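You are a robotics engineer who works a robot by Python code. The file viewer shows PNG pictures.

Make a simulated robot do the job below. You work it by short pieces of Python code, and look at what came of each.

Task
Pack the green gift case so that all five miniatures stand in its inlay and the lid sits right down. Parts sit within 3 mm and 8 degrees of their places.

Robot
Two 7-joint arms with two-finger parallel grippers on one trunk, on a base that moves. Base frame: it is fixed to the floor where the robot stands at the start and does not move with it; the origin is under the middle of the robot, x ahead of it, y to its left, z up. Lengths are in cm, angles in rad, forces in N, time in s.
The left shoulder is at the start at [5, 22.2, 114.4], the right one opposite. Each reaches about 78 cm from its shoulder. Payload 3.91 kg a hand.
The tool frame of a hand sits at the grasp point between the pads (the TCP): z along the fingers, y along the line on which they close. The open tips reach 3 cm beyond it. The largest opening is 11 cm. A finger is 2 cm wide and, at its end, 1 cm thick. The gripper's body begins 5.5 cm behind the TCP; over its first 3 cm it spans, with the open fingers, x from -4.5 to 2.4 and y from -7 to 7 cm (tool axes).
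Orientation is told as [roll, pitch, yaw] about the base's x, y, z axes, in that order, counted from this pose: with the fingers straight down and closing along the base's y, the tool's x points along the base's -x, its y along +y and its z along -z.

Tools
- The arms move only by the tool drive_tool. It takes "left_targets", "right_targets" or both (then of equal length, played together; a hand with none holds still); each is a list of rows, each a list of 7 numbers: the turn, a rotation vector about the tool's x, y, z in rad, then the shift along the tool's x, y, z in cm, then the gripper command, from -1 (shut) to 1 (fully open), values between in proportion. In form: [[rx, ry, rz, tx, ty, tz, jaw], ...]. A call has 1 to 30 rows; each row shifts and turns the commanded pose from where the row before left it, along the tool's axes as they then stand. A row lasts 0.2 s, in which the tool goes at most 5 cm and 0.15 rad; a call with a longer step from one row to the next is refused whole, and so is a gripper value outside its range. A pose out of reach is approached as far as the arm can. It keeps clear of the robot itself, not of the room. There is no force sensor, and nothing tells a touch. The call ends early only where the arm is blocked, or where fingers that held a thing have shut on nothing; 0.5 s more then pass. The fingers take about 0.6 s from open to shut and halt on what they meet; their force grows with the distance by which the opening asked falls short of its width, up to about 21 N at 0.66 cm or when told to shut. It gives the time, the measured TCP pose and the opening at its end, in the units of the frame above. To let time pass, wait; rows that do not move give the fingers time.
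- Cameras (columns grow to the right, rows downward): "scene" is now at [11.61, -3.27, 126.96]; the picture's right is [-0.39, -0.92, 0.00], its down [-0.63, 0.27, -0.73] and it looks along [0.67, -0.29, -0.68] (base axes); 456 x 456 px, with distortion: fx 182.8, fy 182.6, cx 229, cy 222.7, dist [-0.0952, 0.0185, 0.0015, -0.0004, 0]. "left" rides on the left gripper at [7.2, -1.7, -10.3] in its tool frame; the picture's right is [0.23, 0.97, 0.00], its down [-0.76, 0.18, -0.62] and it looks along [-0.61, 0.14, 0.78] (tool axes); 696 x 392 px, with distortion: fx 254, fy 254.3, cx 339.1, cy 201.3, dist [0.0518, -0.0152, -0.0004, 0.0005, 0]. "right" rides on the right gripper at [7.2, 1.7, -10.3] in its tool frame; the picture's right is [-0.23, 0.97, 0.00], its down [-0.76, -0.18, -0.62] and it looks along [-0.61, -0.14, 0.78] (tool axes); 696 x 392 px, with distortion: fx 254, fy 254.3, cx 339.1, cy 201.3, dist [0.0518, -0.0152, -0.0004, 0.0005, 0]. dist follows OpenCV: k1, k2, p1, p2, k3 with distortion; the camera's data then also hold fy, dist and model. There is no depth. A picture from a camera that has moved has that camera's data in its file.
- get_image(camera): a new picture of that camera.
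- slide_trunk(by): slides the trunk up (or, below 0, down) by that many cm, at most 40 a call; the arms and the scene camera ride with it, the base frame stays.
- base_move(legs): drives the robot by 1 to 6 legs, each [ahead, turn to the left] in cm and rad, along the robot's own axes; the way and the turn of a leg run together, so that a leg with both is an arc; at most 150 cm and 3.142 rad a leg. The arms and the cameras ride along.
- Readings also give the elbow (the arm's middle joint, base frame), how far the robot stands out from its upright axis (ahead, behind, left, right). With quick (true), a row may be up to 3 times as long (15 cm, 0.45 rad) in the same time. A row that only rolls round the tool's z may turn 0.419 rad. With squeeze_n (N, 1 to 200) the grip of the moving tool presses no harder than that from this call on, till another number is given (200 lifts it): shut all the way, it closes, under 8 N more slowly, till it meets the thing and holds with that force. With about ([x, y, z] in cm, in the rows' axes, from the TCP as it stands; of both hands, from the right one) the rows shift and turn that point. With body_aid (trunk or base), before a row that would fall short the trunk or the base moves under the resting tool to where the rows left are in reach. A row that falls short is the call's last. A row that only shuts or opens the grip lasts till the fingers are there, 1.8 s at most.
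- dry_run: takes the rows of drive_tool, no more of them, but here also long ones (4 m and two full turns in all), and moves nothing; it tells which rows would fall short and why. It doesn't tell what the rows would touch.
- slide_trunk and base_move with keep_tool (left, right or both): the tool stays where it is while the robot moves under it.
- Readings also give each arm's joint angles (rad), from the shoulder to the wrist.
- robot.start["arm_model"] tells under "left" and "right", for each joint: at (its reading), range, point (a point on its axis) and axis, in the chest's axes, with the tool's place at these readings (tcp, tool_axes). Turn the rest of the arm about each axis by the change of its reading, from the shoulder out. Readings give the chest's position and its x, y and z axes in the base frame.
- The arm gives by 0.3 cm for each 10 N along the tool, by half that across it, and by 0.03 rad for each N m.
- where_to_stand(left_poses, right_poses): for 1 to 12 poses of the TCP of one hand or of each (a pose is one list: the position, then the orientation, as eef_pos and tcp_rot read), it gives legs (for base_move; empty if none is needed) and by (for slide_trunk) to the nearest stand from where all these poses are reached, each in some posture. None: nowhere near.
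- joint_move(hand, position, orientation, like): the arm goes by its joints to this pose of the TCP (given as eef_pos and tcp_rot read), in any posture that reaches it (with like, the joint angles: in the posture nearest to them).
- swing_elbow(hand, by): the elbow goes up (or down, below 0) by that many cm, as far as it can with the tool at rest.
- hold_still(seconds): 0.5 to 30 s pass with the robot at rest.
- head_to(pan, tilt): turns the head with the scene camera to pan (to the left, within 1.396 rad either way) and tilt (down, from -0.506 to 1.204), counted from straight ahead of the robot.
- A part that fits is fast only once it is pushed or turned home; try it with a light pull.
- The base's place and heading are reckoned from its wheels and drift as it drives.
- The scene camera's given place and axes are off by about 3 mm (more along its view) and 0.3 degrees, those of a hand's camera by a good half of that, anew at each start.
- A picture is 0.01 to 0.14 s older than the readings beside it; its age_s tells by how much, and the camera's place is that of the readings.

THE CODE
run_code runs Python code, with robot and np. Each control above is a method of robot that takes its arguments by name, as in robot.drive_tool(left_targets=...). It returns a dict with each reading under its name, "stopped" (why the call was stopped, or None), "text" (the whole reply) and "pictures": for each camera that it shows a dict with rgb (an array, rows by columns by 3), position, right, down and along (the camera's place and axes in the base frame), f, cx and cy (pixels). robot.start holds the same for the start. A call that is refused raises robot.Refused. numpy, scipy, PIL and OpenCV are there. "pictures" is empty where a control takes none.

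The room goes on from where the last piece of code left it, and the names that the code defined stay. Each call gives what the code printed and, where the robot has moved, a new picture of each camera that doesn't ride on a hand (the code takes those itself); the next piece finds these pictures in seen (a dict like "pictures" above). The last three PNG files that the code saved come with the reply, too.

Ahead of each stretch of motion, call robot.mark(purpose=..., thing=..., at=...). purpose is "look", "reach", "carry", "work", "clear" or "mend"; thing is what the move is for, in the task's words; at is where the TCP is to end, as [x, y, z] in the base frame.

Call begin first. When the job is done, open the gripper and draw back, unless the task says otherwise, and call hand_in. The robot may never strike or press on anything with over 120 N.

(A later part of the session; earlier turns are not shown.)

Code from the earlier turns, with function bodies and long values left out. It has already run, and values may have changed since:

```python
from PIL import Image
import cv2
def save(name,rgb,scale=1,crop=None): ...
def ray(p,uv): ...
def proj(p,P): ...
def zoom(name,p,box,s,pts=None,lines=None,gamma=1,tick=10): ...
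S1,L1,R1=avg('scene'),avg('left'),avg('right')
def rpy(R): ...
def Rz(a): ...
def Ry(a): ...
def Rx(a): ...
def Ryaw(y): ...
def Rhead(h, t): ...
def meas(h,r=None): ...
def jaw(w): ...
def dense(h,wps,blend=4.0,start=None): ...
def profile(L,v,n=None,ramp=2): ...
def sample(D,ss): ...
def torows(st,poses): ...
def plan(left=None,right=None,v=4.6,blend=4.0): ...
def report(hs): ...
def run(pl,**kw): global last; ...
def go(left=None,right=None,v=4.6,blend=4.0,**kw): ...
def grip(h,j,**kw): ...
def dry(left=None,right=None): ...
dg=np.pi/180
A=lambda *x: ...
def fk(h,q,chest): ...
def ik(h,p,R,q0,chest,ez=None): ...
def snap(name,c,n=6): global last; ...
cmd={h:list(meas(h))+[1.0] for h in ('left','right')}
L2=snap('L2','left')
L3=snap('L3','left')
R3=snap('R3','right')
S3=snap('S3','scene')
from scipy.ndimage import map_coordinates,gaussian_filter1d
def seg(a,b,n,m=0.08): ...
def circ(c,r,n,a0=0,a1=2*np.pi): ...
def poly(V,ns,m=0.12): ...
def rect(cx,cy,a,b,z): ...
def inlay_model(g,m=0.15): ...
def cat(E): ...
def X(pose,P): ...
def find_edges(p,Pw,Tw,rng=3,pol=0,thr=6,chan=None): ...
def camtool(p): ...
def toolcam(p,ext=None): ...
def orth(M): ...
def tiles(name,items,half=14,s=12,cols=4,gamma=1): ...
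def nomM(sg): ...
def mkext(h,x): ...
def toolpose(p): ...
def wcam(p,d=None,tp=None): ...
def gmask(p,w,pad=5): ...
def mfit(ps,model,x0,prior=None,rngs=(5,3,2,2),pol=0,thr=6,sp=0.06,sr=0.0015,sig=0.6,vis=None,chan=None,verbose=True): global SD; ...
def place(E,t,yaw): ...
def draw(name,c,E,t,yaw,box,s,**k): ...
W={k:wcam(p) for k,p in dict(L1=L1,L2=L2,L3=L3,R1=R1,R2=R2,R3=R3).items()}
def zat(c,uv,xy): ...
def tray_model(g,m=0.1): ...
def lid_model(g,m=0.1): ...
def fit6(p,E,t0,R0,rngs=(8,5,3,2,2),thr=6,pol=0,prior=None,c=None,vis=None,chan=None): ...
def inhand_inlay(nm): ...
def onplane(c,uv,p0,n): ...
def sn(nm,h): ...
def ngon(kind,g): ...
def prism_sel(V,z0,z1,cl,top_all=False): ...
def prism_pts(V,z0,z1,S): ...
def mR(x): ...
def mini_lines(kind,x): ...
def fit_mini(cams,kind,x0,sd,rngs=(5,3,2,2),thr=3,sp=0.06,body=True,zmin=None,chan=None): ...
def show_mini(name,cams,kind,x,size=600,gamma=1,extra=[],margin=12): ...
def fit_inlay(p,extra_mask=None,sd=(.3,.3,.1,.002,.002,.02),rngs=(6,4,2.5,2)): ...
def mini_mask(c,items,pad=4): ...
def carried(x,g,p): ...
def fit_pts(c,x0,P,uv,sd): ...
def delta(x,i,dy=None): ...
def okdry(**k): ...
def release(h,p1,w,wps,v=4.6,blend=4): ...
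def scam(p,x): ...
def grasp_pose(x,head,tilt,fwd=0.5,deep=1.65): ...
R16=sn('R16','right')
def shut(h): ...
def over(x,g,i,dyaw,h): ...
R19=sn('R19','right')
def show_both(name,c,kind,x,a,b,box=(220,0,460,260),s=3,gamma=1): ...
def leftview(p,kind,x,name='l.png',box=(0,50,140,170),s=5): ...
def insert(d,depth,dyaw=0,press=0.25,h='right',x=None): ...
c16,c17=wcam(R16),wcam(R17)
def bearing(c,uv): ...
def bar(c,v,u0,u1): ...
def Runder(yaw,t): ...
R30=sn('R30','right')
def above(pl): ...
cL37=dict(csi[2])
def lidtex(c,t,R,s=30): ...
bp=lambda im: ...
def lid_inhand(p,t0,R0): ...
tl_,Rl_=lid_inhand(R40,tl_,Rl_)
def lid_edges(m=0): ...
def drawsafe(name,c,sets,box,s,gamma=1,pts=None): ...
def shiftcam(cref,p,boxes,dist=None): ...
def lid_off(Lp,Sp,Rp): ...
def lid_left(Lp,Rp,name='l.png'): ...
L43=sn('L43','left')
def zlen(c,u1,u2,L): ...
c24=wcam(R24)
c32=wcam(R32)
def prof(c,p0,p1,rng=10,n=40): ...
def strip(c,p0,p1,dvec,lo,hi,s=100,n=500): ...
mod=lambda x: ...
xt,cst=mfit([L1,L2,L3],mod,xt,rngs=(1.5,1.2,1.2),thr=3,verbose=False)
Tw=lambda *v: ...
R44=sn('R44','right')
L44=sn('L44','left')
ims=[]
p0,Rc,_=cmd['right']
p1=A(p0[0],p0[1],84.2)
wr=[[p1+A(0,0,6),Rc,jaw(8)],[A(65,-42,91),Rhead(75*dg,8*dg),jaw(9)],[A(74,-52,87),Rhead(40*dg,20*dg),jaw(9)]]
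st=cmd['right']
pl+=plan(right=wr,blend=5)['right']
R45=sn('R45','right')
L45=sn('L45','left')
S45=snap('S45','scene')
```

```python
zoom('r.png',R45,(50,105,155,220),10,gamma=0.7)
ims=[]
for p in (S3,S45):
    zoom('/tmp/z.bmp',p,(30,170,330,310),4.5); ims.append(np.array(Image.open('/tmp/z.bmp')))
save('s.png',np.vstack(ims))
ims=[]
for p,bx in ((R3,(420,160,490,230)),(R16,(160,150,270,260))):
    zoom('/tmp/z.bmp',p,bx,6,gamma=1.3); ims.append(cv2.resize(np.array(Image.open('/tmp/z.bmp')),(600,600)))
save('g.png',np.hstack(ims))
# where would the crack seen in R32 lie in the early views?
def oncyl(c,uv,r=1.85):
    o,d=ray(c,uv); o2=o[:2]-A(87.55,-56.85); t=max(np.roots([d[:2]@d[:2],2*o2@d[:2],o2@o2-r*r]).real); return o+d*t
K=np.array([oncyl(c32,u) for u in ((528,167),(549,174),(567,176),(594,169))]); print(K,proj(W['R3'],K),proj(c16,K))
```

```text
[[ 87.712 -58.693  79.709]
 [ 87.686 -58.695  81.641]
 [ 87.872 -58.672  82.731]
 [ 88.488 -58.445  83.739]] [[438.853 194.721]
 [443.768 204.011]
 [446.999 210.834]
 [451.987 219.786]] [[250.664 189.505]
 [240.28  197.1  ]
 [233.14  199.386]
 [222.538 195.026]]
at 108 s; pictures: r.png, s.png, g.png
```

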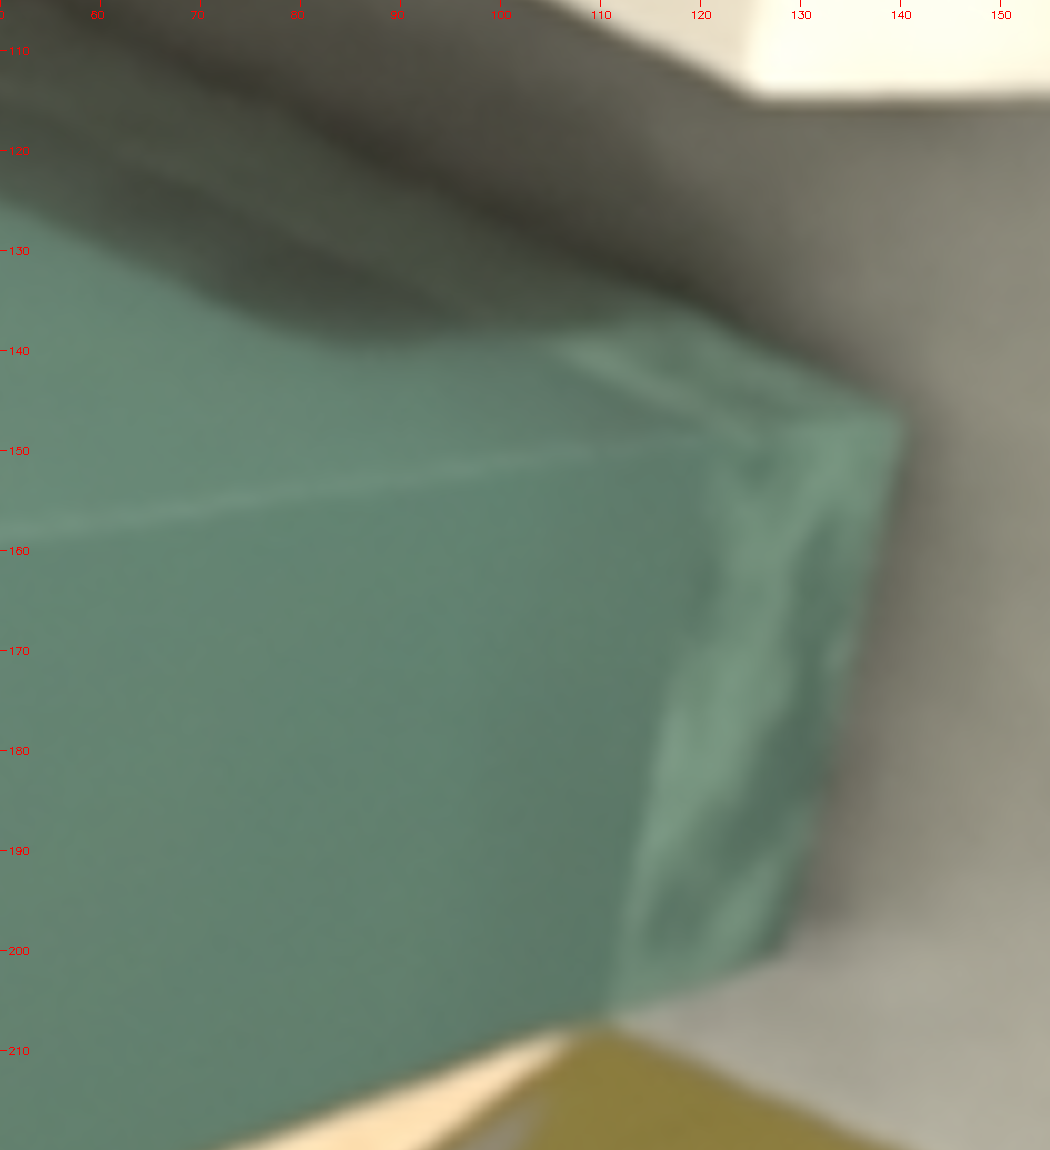

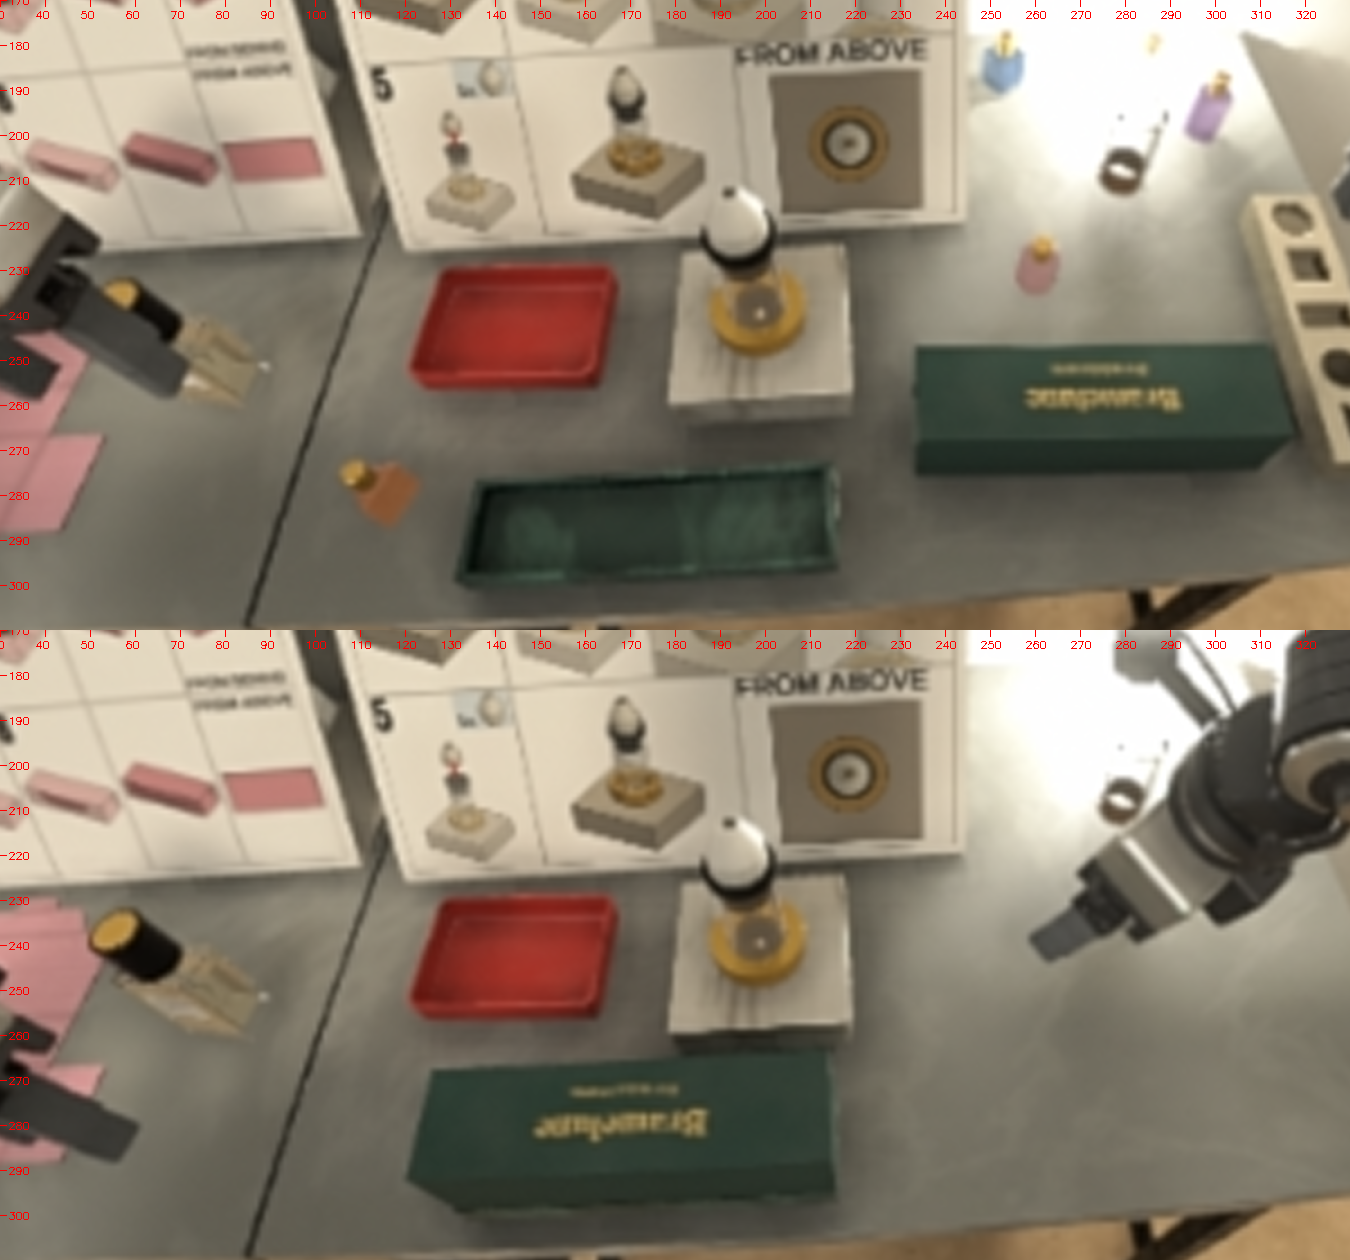

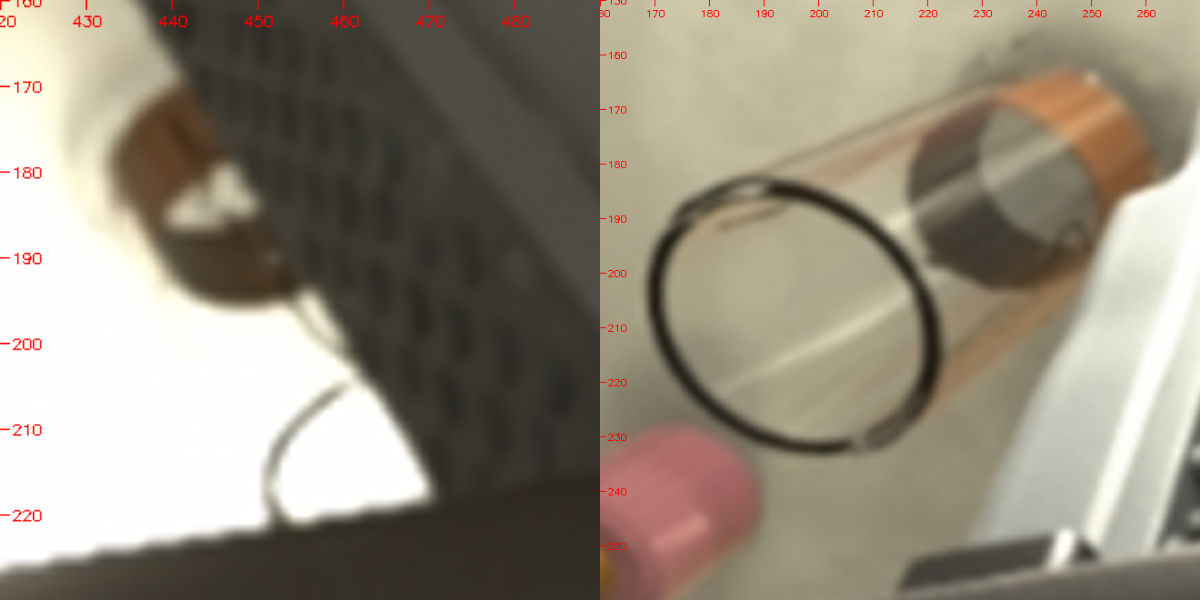

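Request:
hand_in()

```text
Handed in.
```

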